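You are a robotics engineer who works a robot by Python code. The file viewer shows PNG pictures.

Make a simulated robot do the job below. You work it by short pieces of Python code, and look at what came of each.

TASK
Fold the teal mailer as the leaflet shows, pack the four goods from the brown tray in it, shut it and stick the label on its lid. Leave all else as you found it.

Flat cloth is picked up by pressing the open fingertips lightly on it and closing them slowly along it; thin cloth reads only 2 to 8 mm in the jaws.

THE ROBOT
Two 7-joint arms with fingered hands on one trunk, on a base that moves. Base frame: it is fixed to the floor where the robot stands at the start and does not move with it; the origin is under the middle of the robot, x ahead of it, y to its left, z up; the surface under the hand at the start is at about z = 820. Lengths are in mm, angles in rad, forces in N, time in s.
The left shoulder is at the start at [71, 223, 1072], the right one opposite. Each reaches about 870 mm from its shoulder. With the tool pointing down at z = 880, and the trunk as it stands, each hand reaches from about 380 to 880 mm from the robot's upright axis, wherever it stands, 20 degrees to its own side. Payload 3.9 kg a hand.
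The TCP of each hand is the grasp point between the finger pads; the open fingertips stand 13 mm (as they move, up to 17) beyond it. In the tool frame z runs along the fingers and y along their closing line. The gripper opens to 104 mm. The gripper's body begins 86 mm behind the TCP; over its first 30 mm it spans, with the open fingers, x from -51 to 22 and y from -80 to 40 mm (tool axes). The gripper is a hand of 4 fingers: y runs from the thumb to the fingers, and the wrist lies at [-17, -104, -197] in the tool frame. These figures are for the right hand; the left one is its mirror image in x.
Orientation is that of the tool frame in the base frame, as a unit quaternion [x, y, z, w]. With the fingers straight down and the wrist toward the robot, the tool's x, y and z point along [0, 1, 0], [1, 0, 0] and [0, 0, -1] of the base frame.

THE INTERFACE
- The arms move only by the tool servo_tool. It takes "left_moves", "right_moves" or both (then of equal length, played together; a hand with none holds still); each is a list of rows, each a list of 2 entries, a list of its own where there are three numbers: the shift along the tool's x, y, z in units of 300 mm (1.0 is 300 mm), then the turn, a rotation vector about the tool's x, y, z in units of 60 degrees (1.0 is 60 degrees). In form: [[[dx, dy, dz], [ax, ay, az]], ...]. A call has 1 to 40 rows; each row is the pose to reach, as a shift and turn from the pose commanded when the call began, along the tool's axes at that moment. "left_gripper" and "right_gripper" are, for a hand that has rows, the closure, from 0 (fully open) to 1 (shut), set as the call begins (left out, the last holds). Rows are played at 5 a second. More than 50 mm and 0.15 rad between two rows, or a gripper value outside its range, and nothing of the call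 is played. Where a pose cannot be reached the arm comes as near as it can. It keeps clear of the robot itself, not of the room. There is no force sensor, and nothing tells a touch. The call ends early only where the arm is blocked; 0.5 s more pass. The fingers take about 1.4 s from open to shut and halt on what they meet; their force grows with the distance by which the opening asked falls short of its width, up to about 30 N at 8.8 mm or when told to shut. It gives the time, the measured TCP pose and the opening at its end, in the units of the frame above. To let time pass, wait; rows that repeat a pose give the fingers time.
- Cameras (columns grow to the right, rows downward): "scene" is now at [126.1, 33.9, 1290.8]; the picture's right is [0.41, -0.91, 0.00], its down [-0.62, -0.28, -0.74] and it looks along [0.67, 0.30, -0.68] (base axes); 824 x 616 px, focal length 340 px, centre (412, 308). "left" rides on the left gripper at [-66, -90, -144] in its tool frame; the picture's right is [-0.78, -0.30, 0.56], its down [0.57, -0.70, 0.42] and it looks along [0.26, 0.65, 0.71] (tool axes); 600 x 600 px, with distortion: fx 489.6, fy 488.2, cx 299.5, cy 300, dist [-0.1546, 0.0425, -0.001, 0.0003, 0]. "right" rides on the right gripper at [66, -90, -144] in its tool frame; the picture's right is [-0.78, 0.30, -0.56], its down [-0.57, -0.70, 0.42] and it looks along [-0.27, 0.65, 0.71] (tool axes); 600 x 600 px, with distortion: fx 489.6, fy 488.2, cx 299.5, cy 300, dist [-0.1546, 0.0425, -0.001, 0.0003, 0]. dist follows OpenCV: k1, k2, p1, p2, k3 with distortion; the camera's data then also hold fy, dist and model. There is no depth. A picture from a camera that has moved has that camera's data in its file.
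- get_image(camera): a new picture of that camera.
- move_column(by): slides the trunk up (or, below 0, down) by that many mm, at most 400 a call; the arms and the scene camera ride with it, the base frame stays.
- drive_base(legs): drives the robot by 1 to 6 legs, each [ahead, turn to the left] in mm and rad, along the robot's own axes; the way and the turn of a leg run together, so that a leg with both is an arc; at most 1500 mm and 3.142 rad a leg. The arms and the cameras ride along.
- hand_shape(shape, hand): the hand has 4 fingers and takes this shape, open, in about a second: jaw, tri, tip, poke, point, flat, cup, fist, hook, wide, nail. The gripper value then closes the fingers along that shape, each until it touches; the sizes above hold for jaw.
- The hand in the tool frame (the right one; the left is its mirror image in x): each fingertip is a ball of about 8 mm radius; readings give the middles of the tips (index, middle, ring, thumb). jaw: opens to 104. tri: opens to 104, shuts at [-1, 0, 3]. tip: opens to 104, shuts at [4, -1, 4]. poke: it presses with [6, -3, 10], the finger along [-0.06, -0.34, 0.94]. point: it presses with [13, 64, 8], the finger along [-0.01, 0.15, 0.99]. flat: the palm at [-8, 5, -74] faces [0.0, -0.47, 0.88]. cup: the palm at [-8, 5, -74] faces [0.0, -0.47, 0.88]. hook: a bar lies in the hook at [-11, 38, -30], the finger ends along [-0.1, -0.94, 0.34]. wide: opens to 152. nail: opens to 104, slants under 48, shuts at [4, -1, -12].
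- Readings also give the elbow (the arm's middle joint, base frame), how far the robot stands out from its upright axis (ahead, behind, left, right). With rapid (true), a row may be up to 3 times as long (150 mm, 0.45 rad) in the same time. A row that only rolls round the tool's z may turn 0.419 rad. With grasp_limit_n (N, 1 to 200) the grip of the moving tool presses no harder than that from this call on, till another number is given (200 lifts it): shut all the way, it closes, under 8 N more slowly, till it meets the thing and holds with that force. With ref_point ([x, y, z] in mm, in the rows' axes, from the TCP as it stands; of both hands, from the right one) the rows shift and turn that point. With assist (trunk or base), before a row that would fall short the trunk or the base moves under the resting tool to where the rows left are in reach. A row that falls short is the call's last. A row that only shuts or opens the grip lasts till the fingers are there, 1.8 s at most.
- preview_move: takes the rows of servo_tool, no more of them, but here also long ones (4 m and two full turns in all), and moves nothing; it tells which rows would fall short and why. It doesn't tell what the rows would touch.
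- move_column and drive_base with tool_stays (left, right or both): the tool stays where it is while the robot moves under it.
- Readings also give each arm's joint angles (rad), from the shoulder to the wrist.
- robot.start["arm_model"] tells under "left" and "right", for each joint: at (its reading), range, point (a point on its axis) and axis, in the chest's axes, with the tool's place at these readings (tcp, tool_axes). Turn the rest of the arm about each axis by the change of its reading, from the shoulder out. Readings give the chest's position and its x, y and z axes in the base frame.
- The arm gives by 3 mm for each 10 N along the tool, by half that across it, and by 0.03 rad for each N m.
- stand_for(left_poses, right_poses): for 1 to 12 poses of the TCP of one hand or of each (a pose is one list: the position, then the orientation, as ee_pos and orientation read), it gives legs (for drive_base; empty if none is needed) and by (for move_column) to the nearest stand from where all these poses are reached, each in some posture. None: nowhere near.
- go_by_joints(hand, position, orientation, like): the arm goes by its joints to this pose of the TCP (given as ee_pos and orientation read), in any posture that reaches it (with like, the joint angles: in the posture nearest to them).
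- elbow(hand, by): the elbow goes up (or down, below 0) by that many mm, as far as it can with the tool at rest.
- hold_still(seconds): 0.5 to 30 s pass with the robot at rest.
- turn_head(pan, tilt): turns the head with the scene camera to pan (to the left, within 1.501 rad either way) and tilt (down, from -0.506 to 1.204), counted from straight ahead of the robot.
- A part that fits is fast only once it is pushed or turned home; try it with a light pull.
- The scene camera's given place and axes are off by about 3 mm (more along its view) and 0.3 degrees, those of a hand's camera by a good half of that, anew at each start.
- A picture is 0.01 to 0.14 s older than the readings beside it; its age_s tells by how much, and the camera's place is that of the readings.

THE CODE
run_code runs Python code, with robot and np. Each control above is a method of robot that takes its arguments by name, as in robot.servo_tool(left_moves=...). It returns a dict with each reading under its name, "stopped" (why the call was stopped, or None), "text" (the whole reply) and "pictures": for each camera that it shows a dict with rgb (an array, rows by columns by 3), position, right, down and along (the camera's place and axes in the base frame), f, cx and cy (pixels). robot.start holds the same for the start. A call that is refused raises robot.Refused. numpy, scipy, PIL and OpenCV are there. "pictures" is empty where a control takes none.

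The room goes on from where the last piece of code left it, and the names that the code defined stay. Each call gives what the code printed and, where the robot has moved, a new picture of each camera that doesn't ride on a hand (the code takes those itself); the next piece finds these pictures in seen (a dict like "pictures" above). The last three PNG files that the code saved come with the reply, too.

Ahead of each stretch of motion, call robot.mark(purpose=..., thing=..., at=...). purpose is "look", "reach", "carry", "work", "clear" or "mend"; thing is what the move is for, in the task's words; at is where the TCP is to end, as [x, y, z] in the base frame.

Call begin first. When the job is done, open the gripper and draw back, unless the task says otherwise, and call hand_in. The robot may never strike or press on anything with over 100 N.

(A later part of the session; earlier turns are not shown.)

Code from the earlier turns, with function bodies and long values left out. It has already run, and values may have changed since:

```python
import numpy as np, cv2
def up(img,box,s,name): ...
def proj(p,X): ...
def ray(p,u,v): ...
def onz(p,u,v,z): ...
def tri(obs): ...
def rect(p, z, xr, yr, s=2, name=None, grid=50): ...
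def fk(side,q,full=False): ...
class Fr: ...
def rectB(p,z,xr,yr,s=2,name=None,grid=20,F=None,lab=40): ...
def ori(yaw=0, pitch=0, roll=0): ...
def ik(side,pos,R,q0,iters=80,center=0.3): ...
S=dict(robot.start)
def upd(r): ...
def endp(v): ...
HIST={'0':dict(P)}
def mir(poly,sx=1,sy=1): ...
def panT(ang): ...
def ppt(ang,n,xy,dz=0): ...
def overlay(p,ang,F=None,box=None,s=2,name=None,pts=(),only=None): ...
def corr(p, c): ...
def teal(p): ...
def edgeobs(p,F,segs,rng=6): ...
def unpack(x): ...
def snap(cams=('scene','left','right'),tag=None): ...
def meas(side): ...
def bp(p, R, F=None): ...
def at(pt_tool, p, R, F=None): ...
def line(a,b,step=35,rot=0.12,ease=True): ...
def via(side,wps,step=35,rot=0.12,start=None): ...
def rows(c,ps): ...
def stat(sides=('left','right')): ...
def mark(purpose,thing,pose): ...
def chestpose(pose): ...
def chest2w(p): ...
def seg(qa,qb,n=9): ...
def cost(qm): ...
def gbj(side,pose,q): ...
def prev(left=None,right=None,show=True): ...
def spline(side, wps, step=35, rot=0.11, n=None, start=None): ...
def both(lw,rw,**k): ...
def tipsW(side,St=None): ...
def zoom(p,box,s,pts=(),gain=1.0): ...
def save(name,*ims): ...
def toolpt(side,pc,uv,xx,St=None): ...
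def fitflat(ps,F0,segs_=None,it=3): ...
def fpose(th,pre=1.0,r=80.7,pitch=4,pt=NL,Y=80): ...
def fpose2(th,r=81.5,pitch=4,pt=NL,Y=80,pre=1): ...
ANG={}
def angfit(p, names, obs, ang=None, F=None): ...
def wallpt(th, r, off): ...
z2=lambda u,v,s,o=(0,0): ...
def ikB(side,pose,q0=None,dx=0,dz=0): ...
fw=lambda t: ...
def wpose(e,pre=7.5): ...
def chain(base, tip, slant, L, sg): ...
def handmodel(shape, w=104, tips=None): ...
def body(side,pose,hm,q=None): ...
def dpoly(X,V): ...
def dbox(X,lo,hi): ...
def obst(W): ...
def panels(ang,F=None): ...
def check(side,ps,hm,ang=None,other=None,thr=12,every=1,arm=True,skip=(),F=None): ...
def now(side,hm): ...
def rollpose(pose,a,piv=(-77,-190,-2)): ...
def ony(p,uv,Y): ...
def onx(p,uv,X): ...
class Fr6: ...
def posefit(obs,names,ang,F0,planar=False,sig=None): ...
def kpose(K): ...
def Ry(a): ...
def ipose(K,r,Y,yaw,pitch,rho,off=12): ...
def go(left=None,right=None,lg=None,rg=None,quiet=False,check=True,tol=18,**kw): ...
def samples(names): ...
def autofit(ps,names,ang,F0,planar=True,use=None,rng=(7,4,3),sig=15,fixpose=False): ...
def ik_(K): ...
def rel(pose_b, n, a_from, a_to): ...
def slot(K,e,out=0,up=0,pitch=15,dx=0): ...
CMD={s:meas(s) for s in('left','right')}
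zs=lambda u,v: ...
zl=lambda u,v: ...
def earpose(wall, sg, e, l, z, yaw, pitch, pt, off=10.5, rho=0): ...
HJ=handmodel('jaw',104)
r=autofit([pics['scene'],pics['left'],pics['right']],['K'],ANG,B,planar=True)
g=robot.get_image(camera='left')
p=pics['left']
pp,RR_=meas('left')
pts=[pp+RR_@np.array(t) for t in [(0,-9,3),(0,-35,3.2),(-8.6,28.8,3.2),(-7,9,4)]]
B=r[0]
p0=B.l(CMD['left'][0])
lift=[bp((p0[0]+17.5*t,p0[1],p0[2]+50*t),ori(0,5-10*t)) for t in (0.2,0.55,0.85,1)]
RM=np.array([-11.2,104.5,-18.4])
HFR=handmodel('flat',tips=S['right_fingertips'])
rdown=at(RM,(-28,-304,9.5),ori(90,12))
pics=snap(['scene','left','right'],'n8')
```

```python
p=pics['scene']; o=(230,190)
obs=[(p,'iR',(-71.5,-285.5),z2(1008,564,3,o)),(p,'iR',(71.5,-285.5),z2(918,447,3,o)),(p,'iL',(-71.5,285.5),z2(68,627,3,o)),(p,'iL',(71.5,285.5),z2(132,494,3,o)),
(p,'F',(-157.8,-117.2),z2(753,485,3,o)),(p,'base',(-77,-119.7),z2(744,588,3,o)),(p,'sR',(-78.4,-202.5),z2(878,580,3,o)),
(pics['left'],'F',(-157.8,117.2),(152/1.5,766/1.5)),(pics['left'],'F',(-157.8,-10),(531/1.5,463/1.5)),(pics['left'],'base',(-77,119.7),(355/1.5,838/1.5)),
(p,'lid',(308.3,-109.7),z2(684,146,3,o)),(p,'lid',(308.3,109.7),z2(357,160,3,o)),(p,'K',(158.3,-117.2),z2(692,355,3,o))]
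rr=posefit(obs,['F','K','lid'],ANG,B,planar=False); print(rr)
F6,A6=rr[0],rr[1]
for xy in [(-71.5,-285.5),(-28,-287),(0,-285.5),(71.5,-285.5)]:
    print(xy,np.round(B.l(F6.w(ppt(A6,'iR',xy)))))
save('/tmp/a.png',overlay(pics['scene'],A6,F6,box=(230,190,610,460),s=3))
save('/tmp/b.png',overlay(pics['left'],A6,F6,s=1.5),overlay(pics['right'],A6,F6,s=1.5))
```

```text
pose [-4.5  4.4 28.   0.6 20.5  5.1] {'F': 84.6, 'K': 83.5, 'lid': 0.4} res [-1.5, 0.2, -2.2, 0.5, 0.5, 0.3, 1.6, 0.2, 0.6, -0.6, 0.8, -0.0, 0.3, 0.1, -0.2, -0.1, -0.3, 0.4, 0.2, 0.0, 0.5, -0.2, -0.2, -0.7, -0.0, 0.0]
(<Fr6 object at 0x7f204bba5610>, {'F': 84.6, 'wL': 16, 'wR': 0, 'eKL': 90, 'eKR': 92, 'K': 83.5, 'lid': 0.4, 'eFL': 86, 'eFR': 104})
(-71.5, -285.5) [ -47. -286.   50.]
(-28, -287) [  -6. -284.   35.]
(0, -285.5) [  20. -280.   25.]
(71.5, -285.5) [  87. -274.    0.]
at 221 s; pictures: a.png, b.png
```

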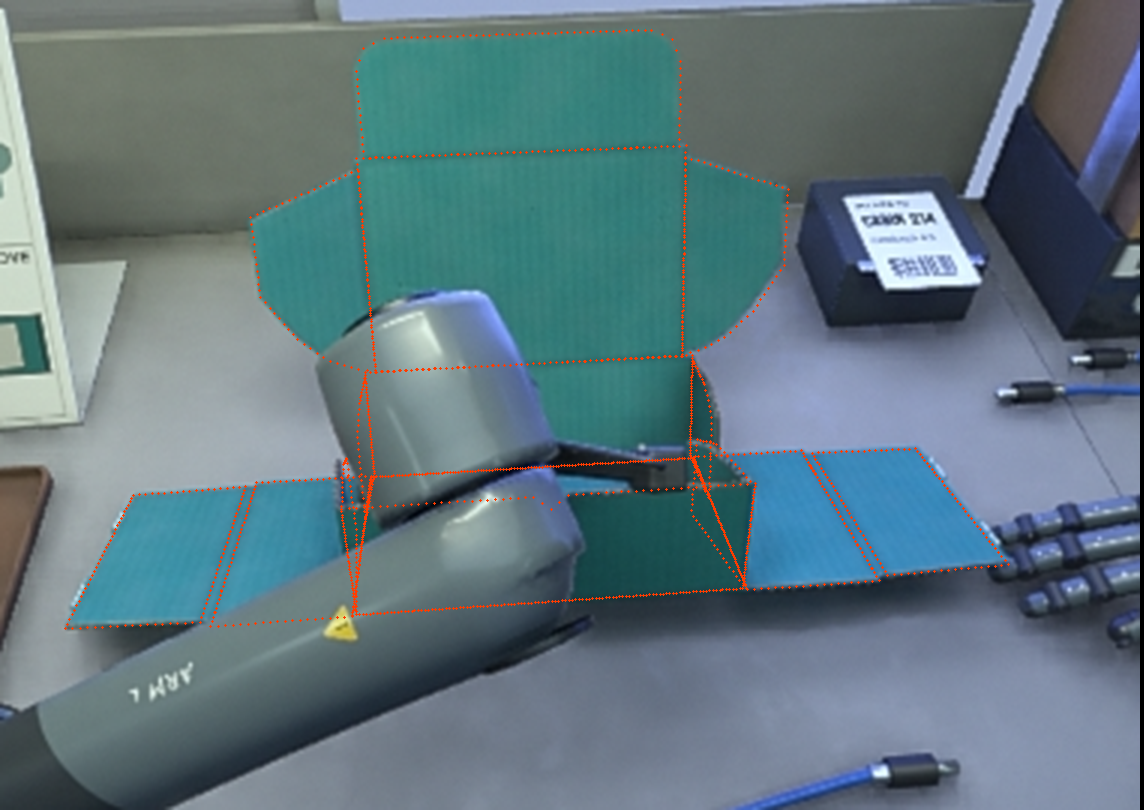

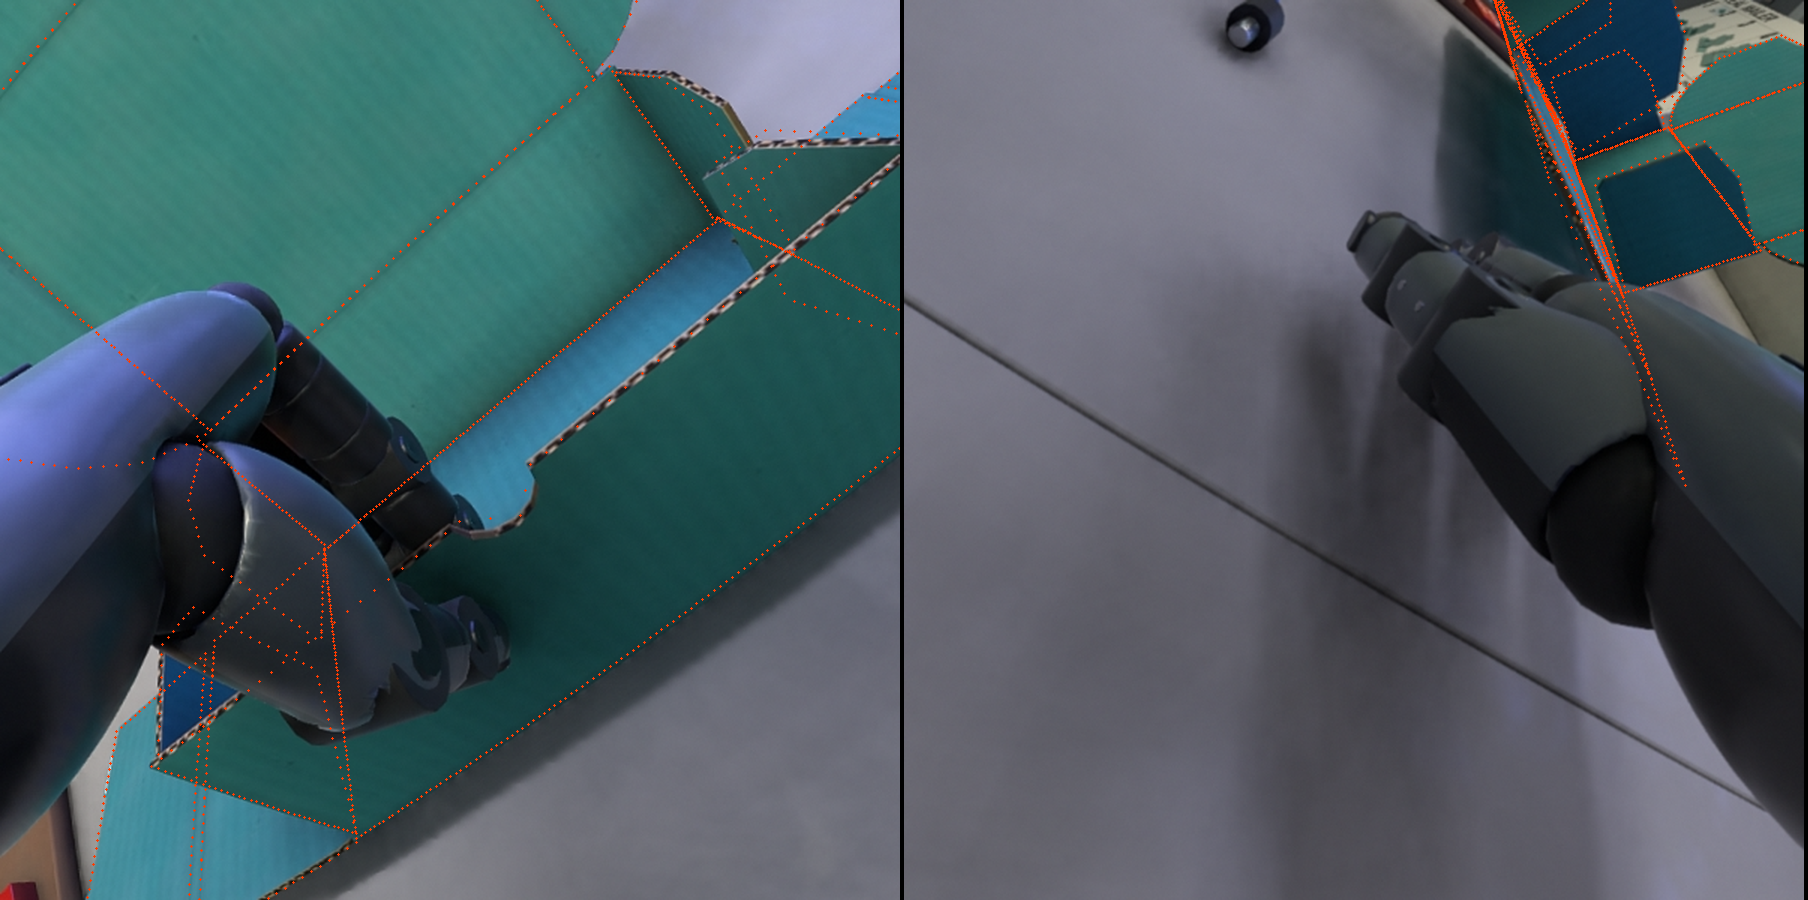

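```python
def rtip(X,Y,z,pitch=12,yaw=90): return at(RM,(X,Y,z),ori(yaw,pitch))
Rr=[rtip(-22,-288,9.5),rtip(-16,-262,9.5),rtip(-15,-243,10)]+[rtip(-15,-243,10)]*3
Ll=[CMD['left']]*3+[bp((p0[0]+17.5*t,p0[1],p0[2]+50*t),ori(0,5-10*t)) for t in (0.65,0.25,0.02)]
mark('reach','teal mailer right side wall',Rr[-1])
go(left=Ll,right=Rr)
pics=snap(['scene','left','right'],'n9')
save('/tmp/a.png',zoom(pics['scene'],(230,190,610,460),3))
save('/tmp/b.png',zoom(pics['left'],(0,0,600,600),1.5),zoom(pics['right'],(0,0,600,600),1.5))
```

```text
l tcp [-75.3  27.2  60.1] err [-0.5  1.7  1.1] rot [ 0.1 -0.2 -0. ] w 0.0 q [ 0.38  0.56 -1.08  2.22 -0.1  -1.61  1.25]
   tips [[-6.9, 2.1, 3.9], [11.0, 2.2, 3.3], [28.9, 0.9, 0.1], [-0.2, -10.4, 3.1]] 
   inB [[-72.9, 20.3, 56.3], [-72.8, 38.2, 57.0], [-74.4, 56.1, 60.1], [-85.4, 27.0, 56.1]]
r tcp [ -25.8 -343.   -30.5] err [ 0.4 -1.6 -0.8] rot [ 0.   0.2 -0.1] w 0.0 q [ 0.46  1.16 -0.66  1.34  2.15 -1.29 -1.66]
   tips [[17.1, 96.9, -23.7], [-10.3, 104.2, -16.1], [-38.5, 98.7, -23.8], [40.1, 56.9, -47.1]] 
   inB [[-42.7, -253.1, 12.9], [-15.3, -244.4, 6.9], [12.9, -251.4, 13.2], [-65.7, -297.1, 27.5]]
at 223 s; pictures: scene, a.png, b.png
```

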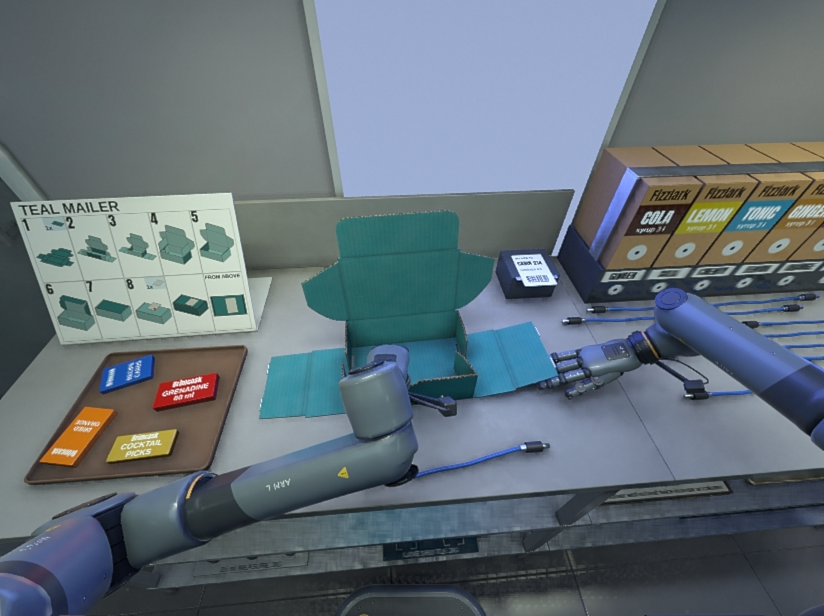

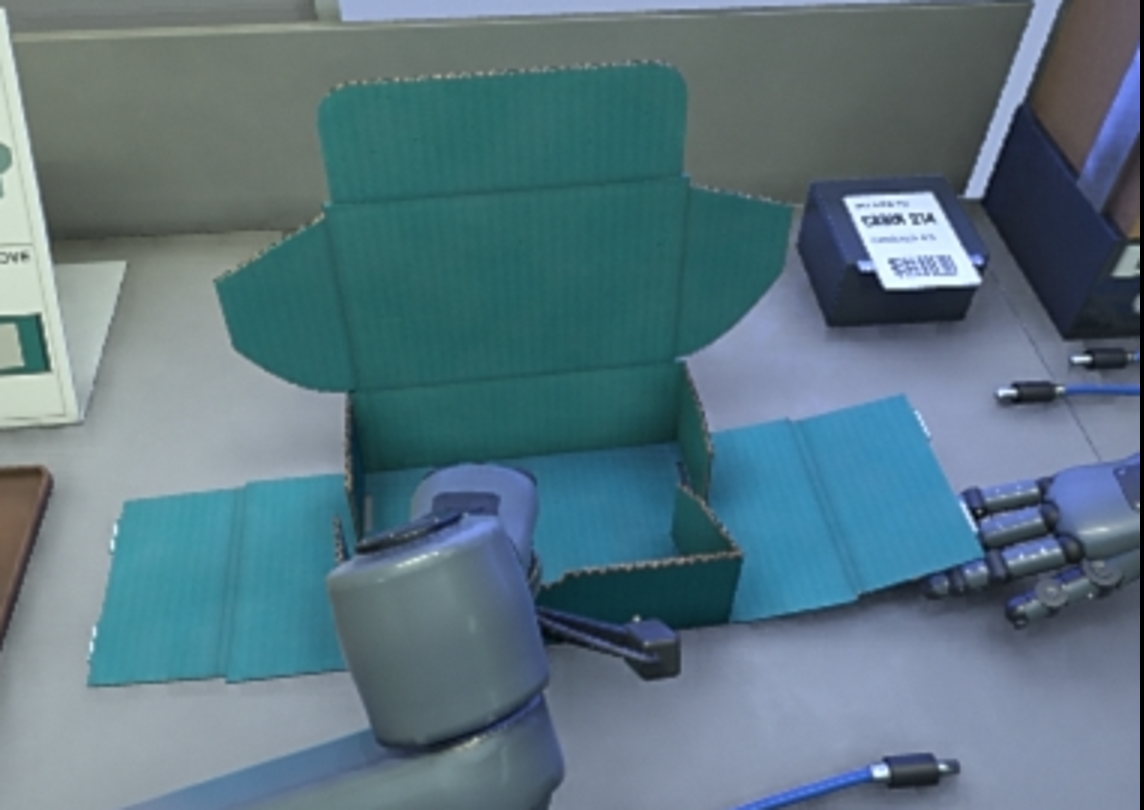

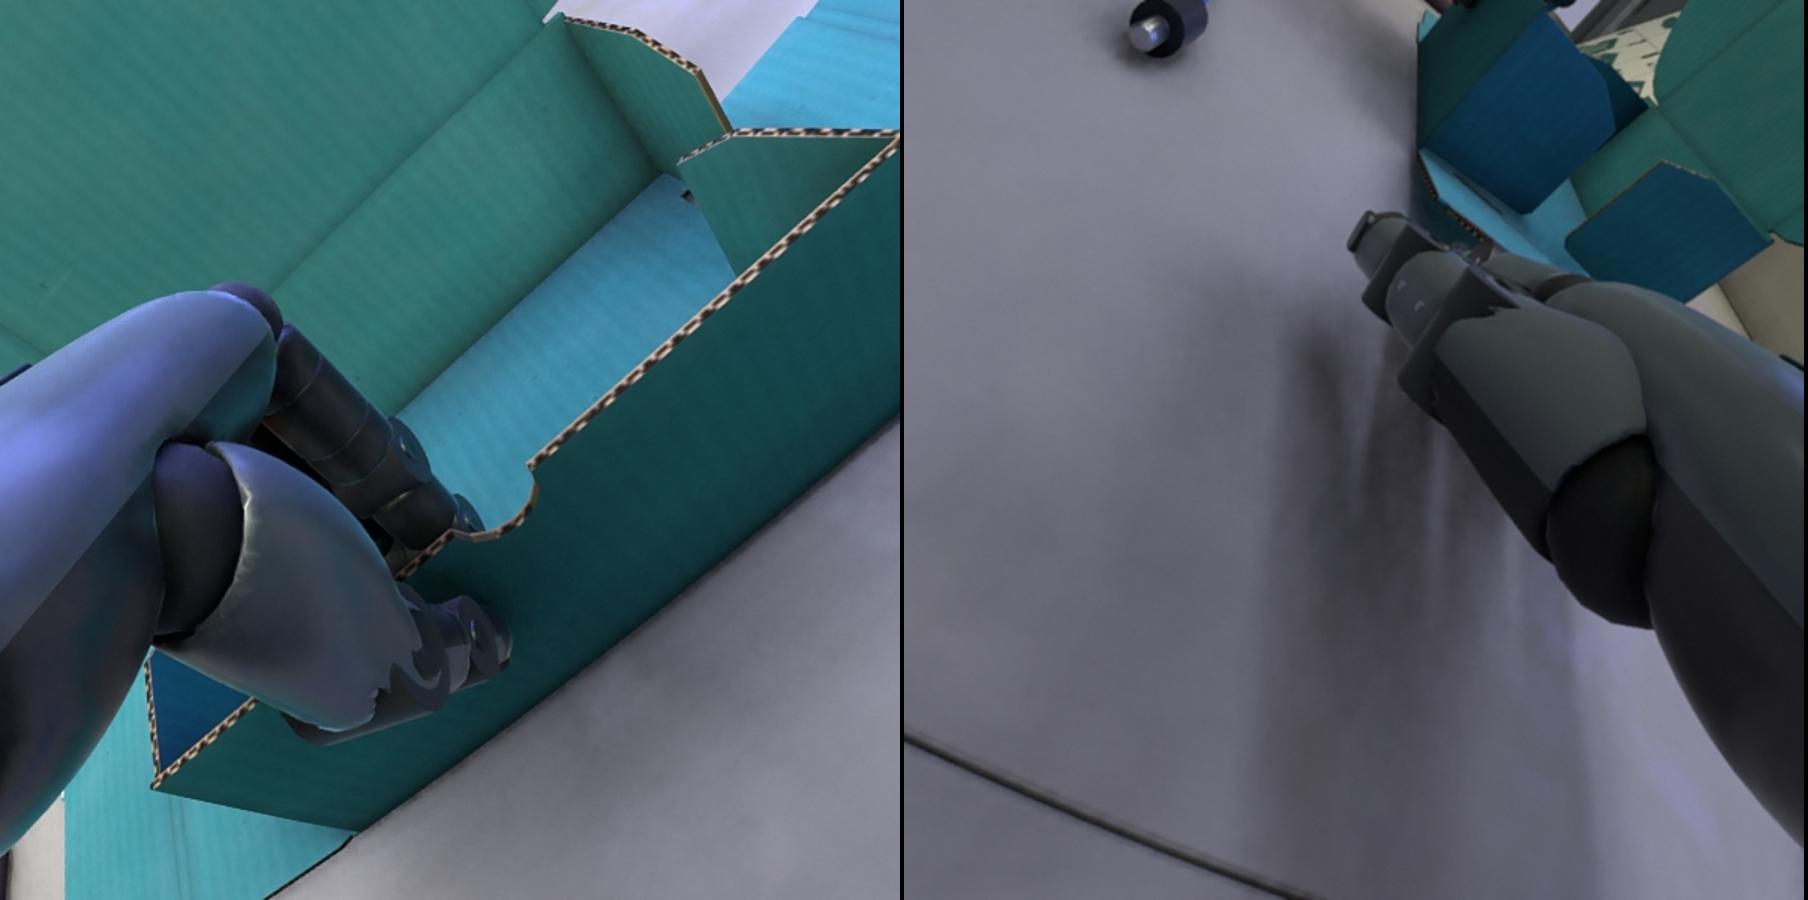

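```python
p=pics['scene']; o=(230,190)
obs=[(p,'iR',(-71.5,-285.5),z2(983,556,3,o)),(p,'iR',(71.5,-285.5),z2(904,394,3,o)),(p,'iL',(-71.5,285.5),z2(89,686,3,o)),(p,'iL',(71.5,285.5),z2(125,501,3,o)),
(p,'F',(-157.8,-117.2),z2(741,553,3,o)),(p,'base',(-77,-119.7),z2(732,622,3,o)),(p,'sR',(-78.4,-202.5),z2(858,599,3,o)),(p,'sL',(-78.4,202.5),z2(226,683,3,o)),
(pics['left'],'F',(-157.8,117.2),(154/1.5,788/1.5)),(pics['left'],'F',(-157.8,-10),(531/1.5,463/1.5)),(pics['left'],'base',(-77,119.7),(354/1.5,836/1.5)),
(p,'lid',(308.3,-109.7),z2(688,178,3,o)),(p,'lid',(308.3,109.7),z2(327,206,3,o)),(p,'K',(158.3,-117.2),z2(685,360,3,o))]
rr=posefit(obs,['F','K','sR','pR'],ANG|{'sR':10,'pR':0},B,planar=False); print(rr)
F6,A6=rr[0],rr[1]
rp=posefit(obs,['F','K','sR','pR'],A6,B,planar=True); print(rp)
save('/tmp/a.png',overlay(pics['scene'],A6,F6,box=(230,190,610,460),s=3))
```

```text
pose [ 0.7  9.2  2.  -0.2  0.   7.3] {'F': 90.5, 'K': 85.6, 'sR': 10.1, 'pR': 5.2} res [-0.7, 0.3, -1.3, -0.3, 1.2, 0.7, 1.2, 0.1, 1.0, -0.2, -0.3, -0.0, -0.3, -0.3, 0.5, -0.1, -1.2, -0.5, -0.1, 1.0, 0.4, 0.2, 1.7, -0.3, -0.1, -0.2, 0.1, 0.1]
(<Fr6 object at 0x7f204bdb3e30>, {'F': 90.5, 'wL': 16, 'wR': 0, 'eKL': 90, 'eKR': 92, 'K': 85.6, 'lid': 0, 'eFL': 86, 'eFR': 104, 'sR': 10.1, 'pR': 5.2})
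pose [ 1.3 10.   7.3] {'F': 90.9, 'K': 85.1, 'sR': 11.4, 'pR': 4.4} res [-1.4, 0.3, -1.9, -0.3, 1.0, 0.6, 1.1, 0.2, 0.4, -0.0, -0.9, 0.3, -1.0, -0.3, 0.3, -0.1, 0.1, -1.3, 0.1, 1.8, 0.7, 0.1, 1.2, -0.1, 0.1, -0.4, -0.3, 0.5]
(<Fr object at 0x7f204bdb0350>, {'F': 90.9, 'wL': 16, 'wR': 0, 'eKL': 90, 'eKR': 92, 'K': 85.1, 'lid': 0, 'eFL': 86, 'eFR': 104, 'sR': 11.4, 'pR': 4.4})
at 223 s; pictures: a.png
```

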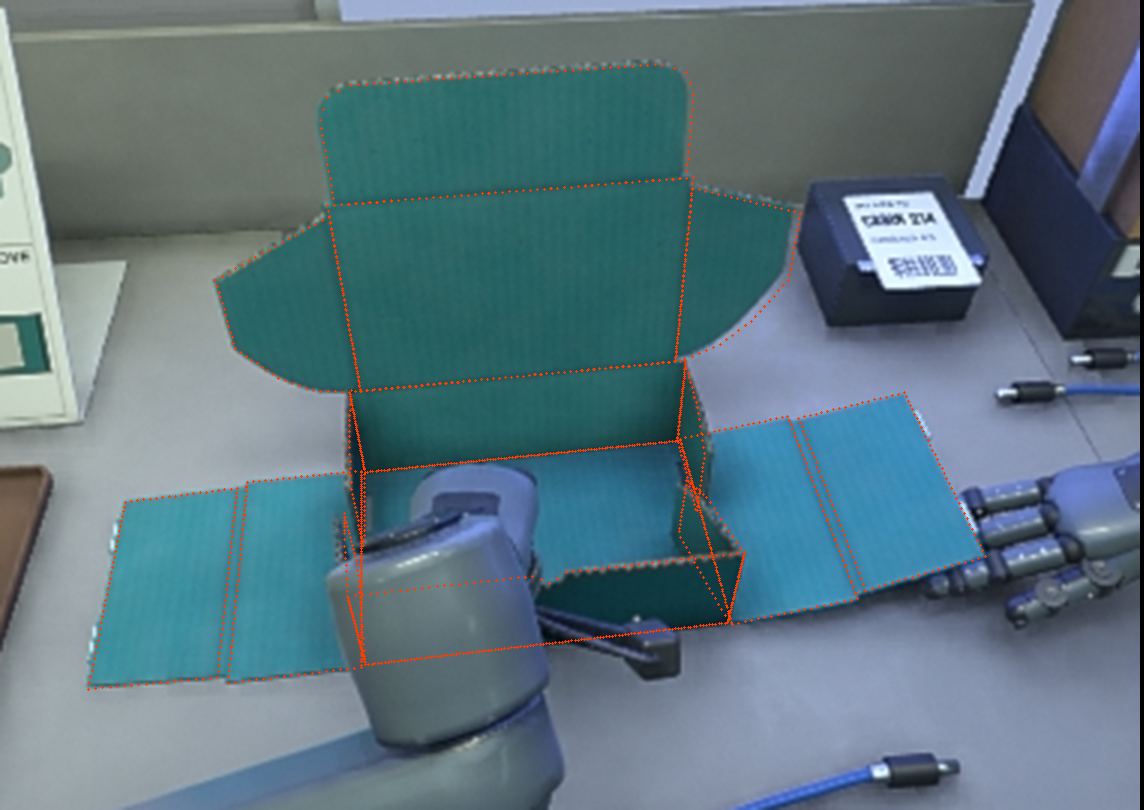

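```python
B=rp[0]; ANG.update({'F':91,'K':85,'sR':11,'pR':5})
print(np.round(B.l(CMD['left'][0])), np.round(B.l(CMD['right'][0]+CMD['right'][1]@RM)))
HY=27
Ll=[CMD['left'],bp((-73,HY,42),ori(-6,1)),bp((-72,HY,20),ori(-5,-3)),bp((-72,HY,8),ori(-5,-5)),bp((-72,HY,1),ori(-5,-5))]
mark('work','teal mailer floor',Ll[-1])
go(left=Ll,lg=0,grasp_limit_n=200)
pics=snap(['scene','left','right'],'n10')
r=autofit([pics['scene'],pics['left'],pics['right']],['K','sR','pR'],ANG,B,planar=True)
save('/tmp/a.png',overlay(pics['scene'],r[1],r[0],box=(230,190,610,460),s=3))
```

```text
[-74.  25.  59.] [ -48. -249.   10.]
l tcp [-71.1  26.2  14.2] err [ 0.9 -0.8 13.2] rot [-0.2 -2.6 -0. ] w 95.0 q [ 0.37  0.52 -1.06  2.09  0.   -1.58  1.26]
   tips [[-12.3, 58.9, 3.5], [10.6, 61.0, 1.8], [35.2, 59.9, 1.0], [0.1, -60.4, 0.8]] 
   inB [[-13.7, 8.9, 8.2], [-9.5, 31.5, 9.8], [-8.4, 56.1, 10.7], [-131.2, 31.6, 15.9]]
pose [-0.1  1.5 -0.4] {'K': (85.7, 19), 'sR': (12.0, 22), 'pR': (8.2, 0)} n [249, 33, 117] med 0.31
at 231 s; pictures: scene, a.png
```

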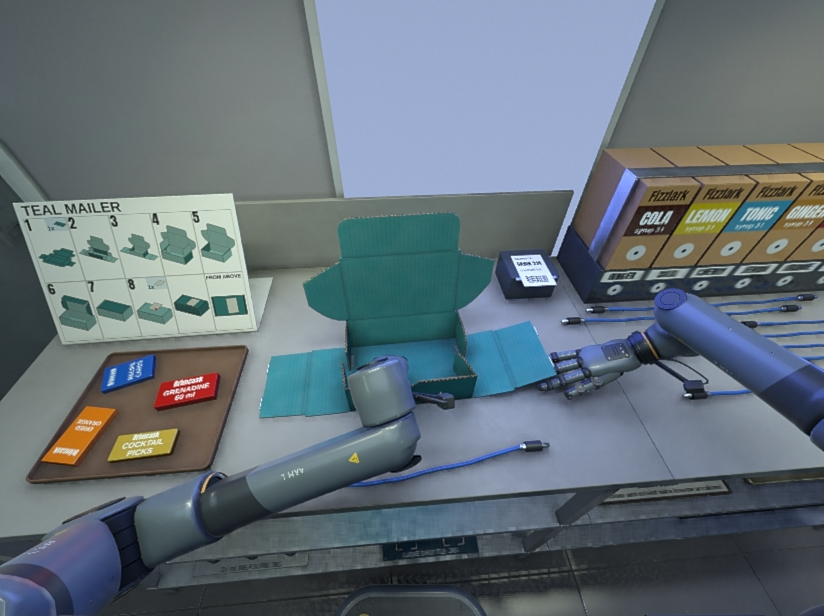

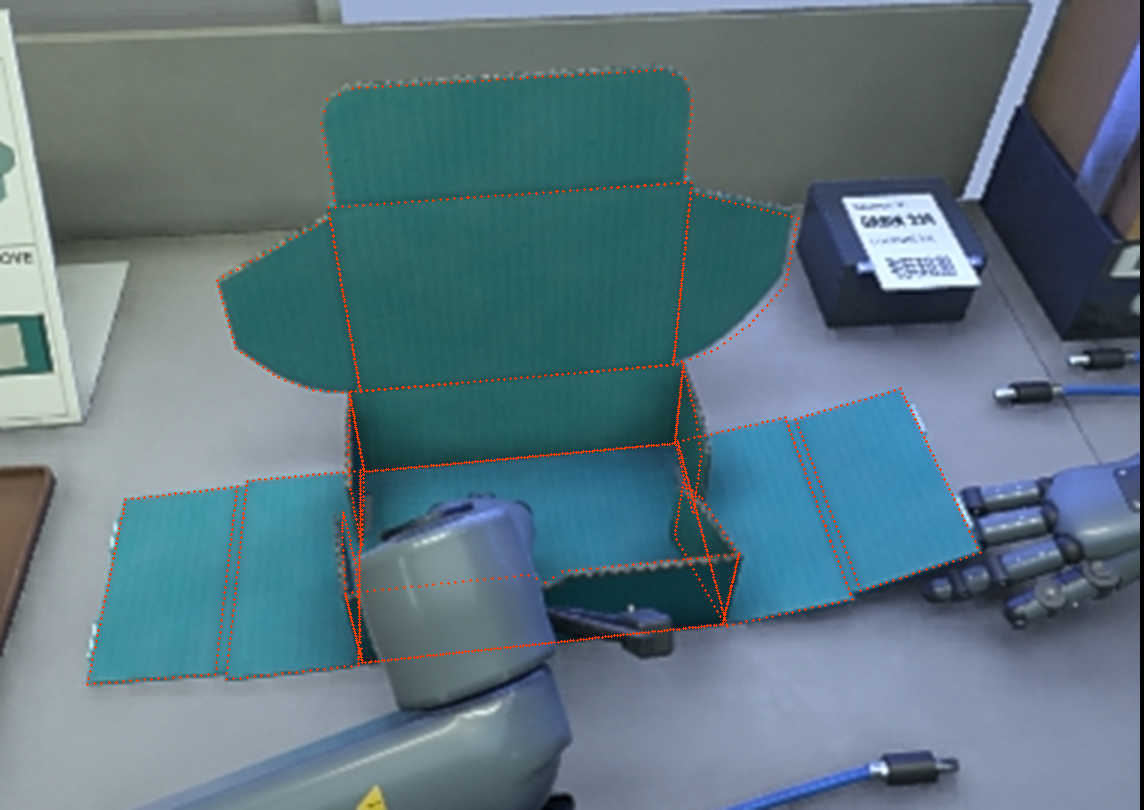

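```python
B=r[0]
def rw_(X,u,h,pitch=12,yaw=88): return rtip(X,-119.7-u,h,pitch,yaw)
W=[rw_(-40,116,30,13,84),rw_(-28,90,48,14,85),rw_(-14,60,56,14,87),rw_(-6,33,66,12,88),rw_(-4,11,72,10,88)]
Rr=spline('right',W,step=22)
print(len(Rr))
check('right',Rr,HFR,ang=ANG,thr=10,skip=('sR','pR','iR'),other=now('left',HJ))
mark('work','teal mailer right side wall',Rr[-1])
go(right=Rr)
pics=snap(['scene','left','right'],'n11')
a=ANG|{'sR':88,'pR':8,'iR':8}
r=autofit([pics['scene'],pics['left'],pics['right']],['K','sR','pR'],a,B,planar=True)
save('/tmp/a.png',overlay(pics['scene'],r[1],r[0],box=(230,190,610,460),s=3))
save('/tmp/b.png',overlay(pics['left'],r[1],r[0],s=1.5),overlay(pics['right'],r[1],r[0],s=1.5))
```

```text
8
right jm 0.65 {}
r tcp [ -21.3 -231.9   37.3] err [-2.6 -1.9  1.5] rot [ 0.1 -0.3  0.1] w 0.0 q [ 0.65  1.1  -0.73  1.57  2.04 -1.22 -1.34]
   tips [[16.1, 93.2, -19.5], [-10.7, 103.7, -16.5], [-38.8, 96.6, -24.9], [40.1, 56.9, -47.1]] 
   inB [[-34.6, -143.1, 72.8], [-7.4, -133.1, 71.8], [20.3, -142.5, 79.0], [-60.0, -182.9, 93.4]]
pose [-0.1 -0.7 -0.1] {'K': (85.7, 6), 'sR': (92.9, 19), 'pR': (-6.6, 0)} n [232, 37, 97] med 0.3
at 234 s; pictures: scene, a.png, b.png
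```

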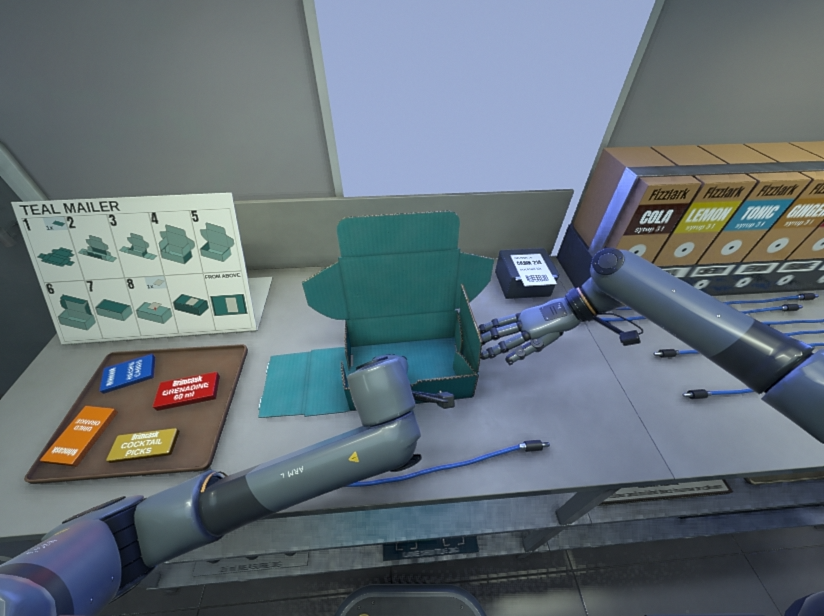

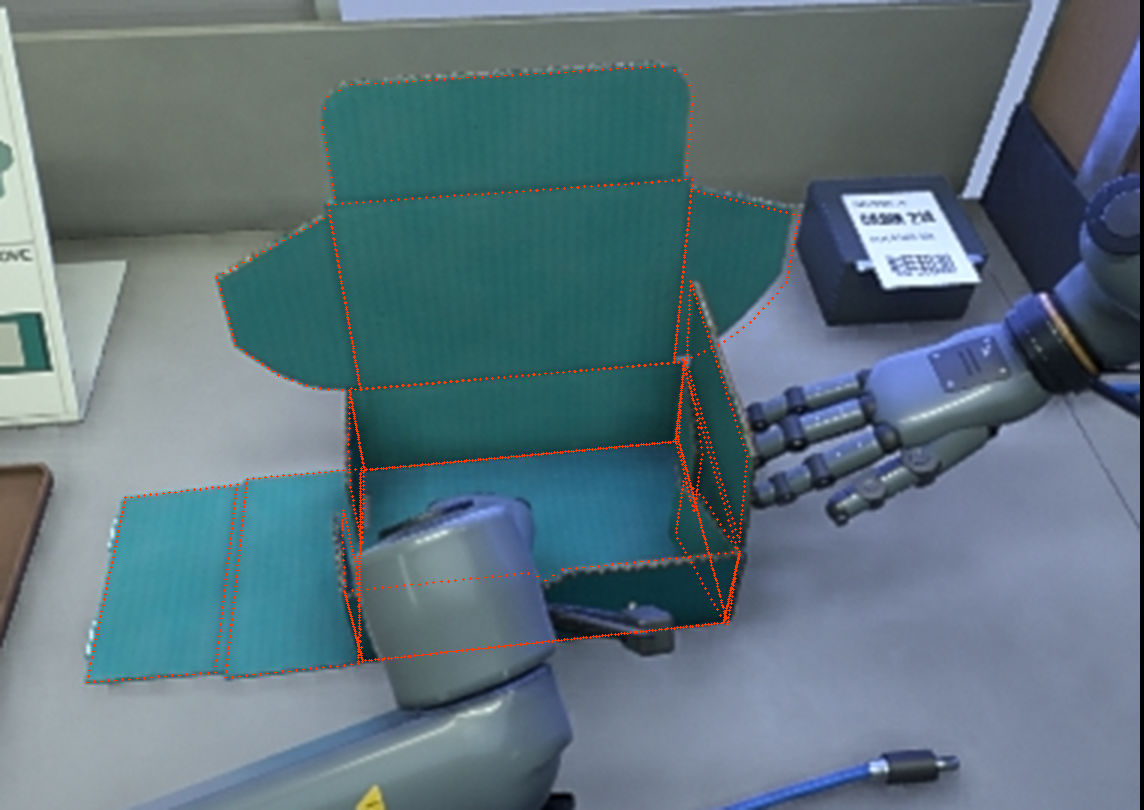

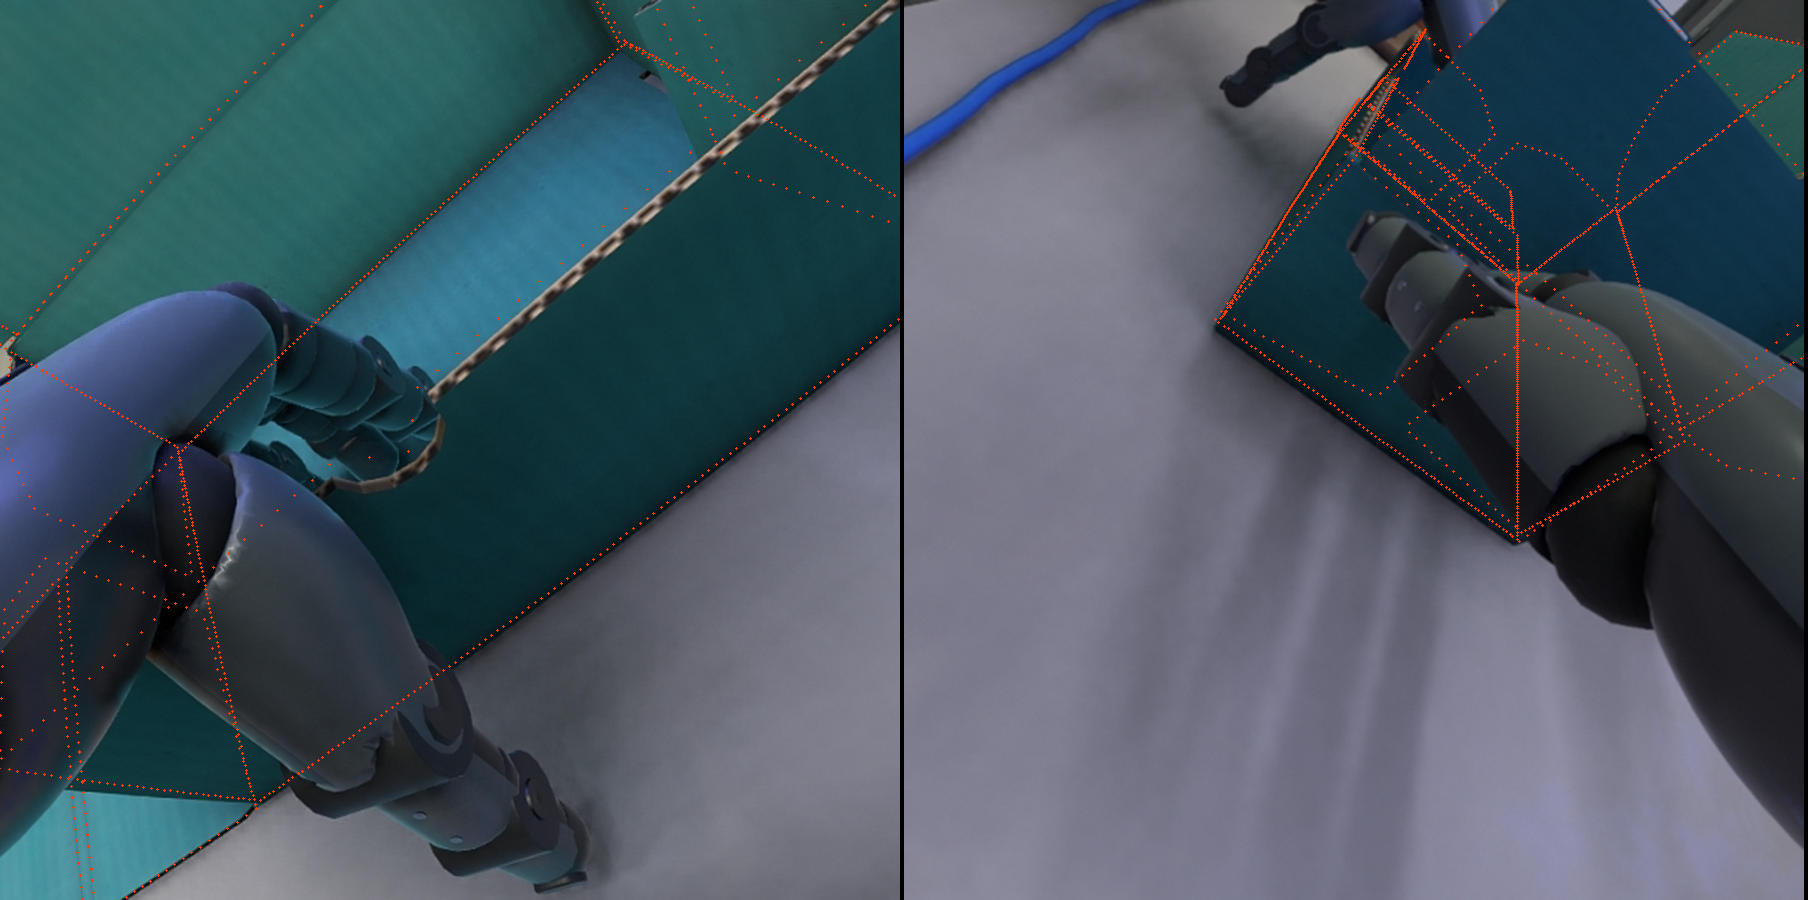

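```python
B=r[0]
W=[rw_(-4,10,92,10),rw_(-4,-4,110,9),rw_(-4,-25,112,7),rw_(-4,-47,99,4)]
Rr=spline('right',W,step=16)
print(len(Rr))
check('right',Rr,HFR,ang=ANG,thr=10,skip=('sR','pR','iR'),other=now('left',HJ))
mark('work','teal mailer right inner panel',Rr[-1])
go(right=Rr)
pics=snap(['scene','left','right'],'n12')
a=ANG|{'sR':88,'pR':45,'iR':45}
save('/tmp/a.png',overlay(pics['scene'],a,B,box=(300,250,560,430),s=4.5))
save('/tmp/b.png',overlay(pics['left'],a,B,s=1.5),overlay(pics['right'],a,B,s=1.5))
```

```text
6
right jm 0.75 {}
r tcp [ -19.9 -173.9   75.9] err [-1.1  1.4  2.5] rot [ 0.7 -0.3 -0.2] w 0.0 q [ 0.74  1.12 -0.79  1.78  1.92 -1.16 -1.07]
   tips [[15.6, 90.9, -19.2], [-11.0, 107.9, -22.2], [-38.8, 96.6, -24.9], [40.1, 56.9, -47.1]] 
   inB [[-32.3, -84.3, 102.4], [-5.1, -68.6, 107.0], [22.3, -81.2, 108.8], [-58.2, -119.6, 127.3]]
at 238 s; pictures: scene, a.png, b.png
```

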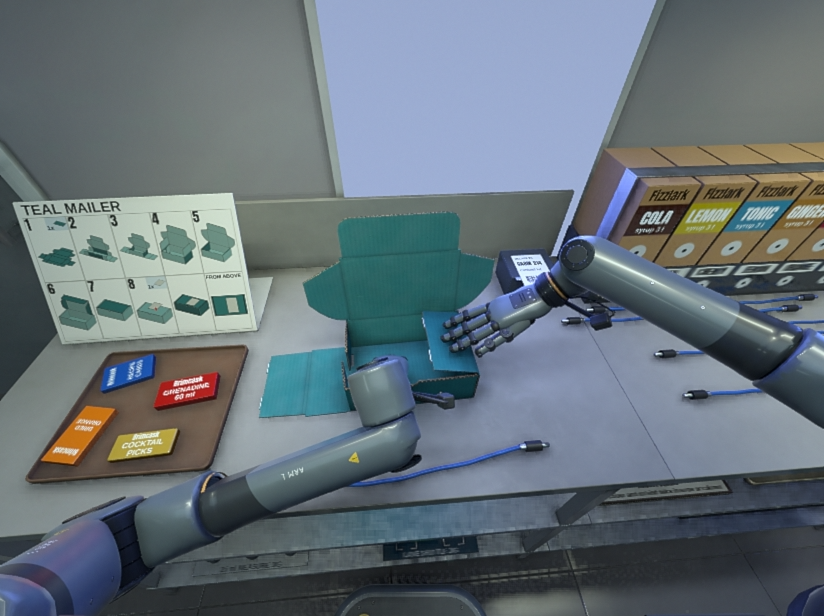

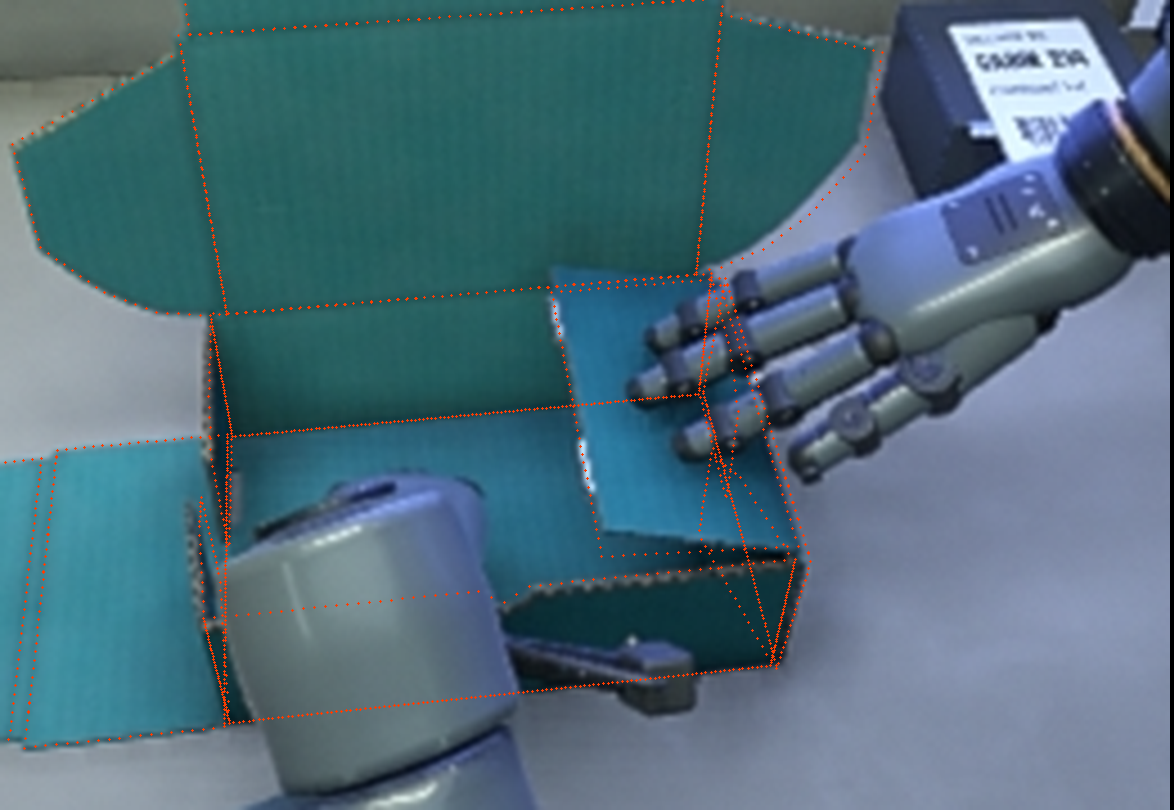

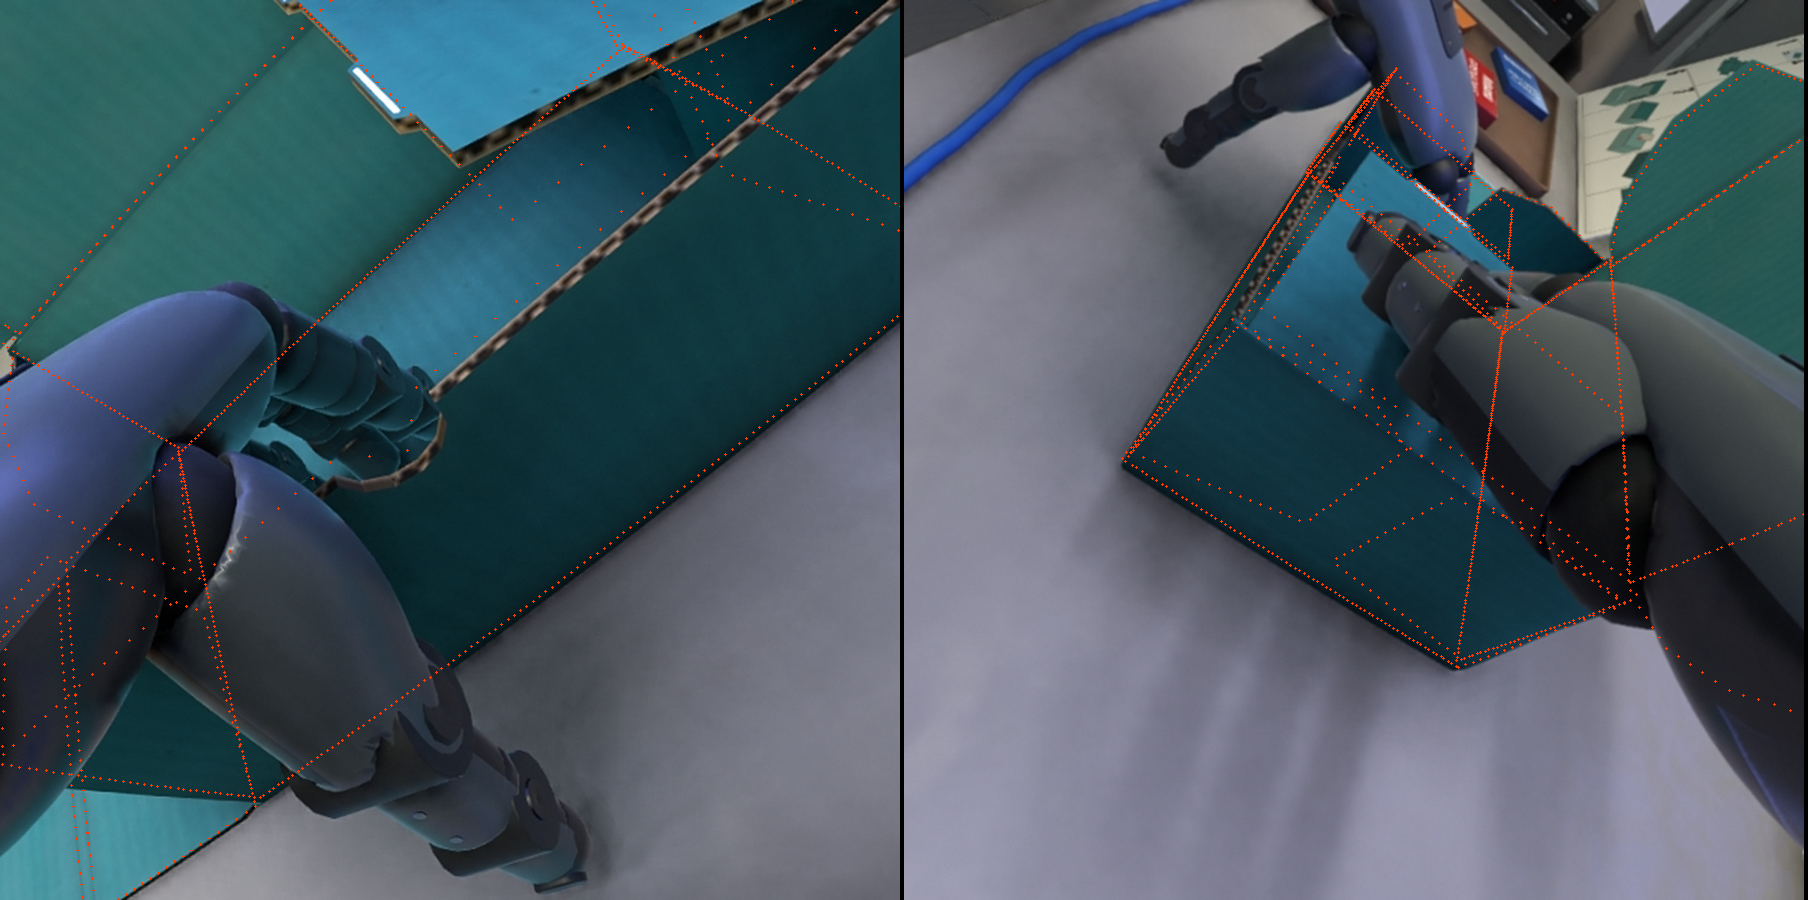

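```python
pl,pr,ps=pics['left'],pics['right'],pics['scene']
save('/tmp/a.png',zoom(pr,(180,60,420,300),4,gain=1.4))
save('/tmp/b.png',zoom(pl,(170,0,600,170),3,gain=1.2))
t=tri([(pl,452/1.5,152/1.5),(pr,(1370-904)/1.5,152/1.5),(ps,)+tuple(z2(603,528,4.5,(300,250)))]); print(t if not isinstance(t,np.ndarray) else B.l(t))
```

```text
(array([609.55341611, 188.08465947, 927.64601035]), [array([ 0.2, -3.4]), array([1.5, 0.5]), array([-0.2,  0.7])])
at 238 s; pictures: a.png, b.png
```

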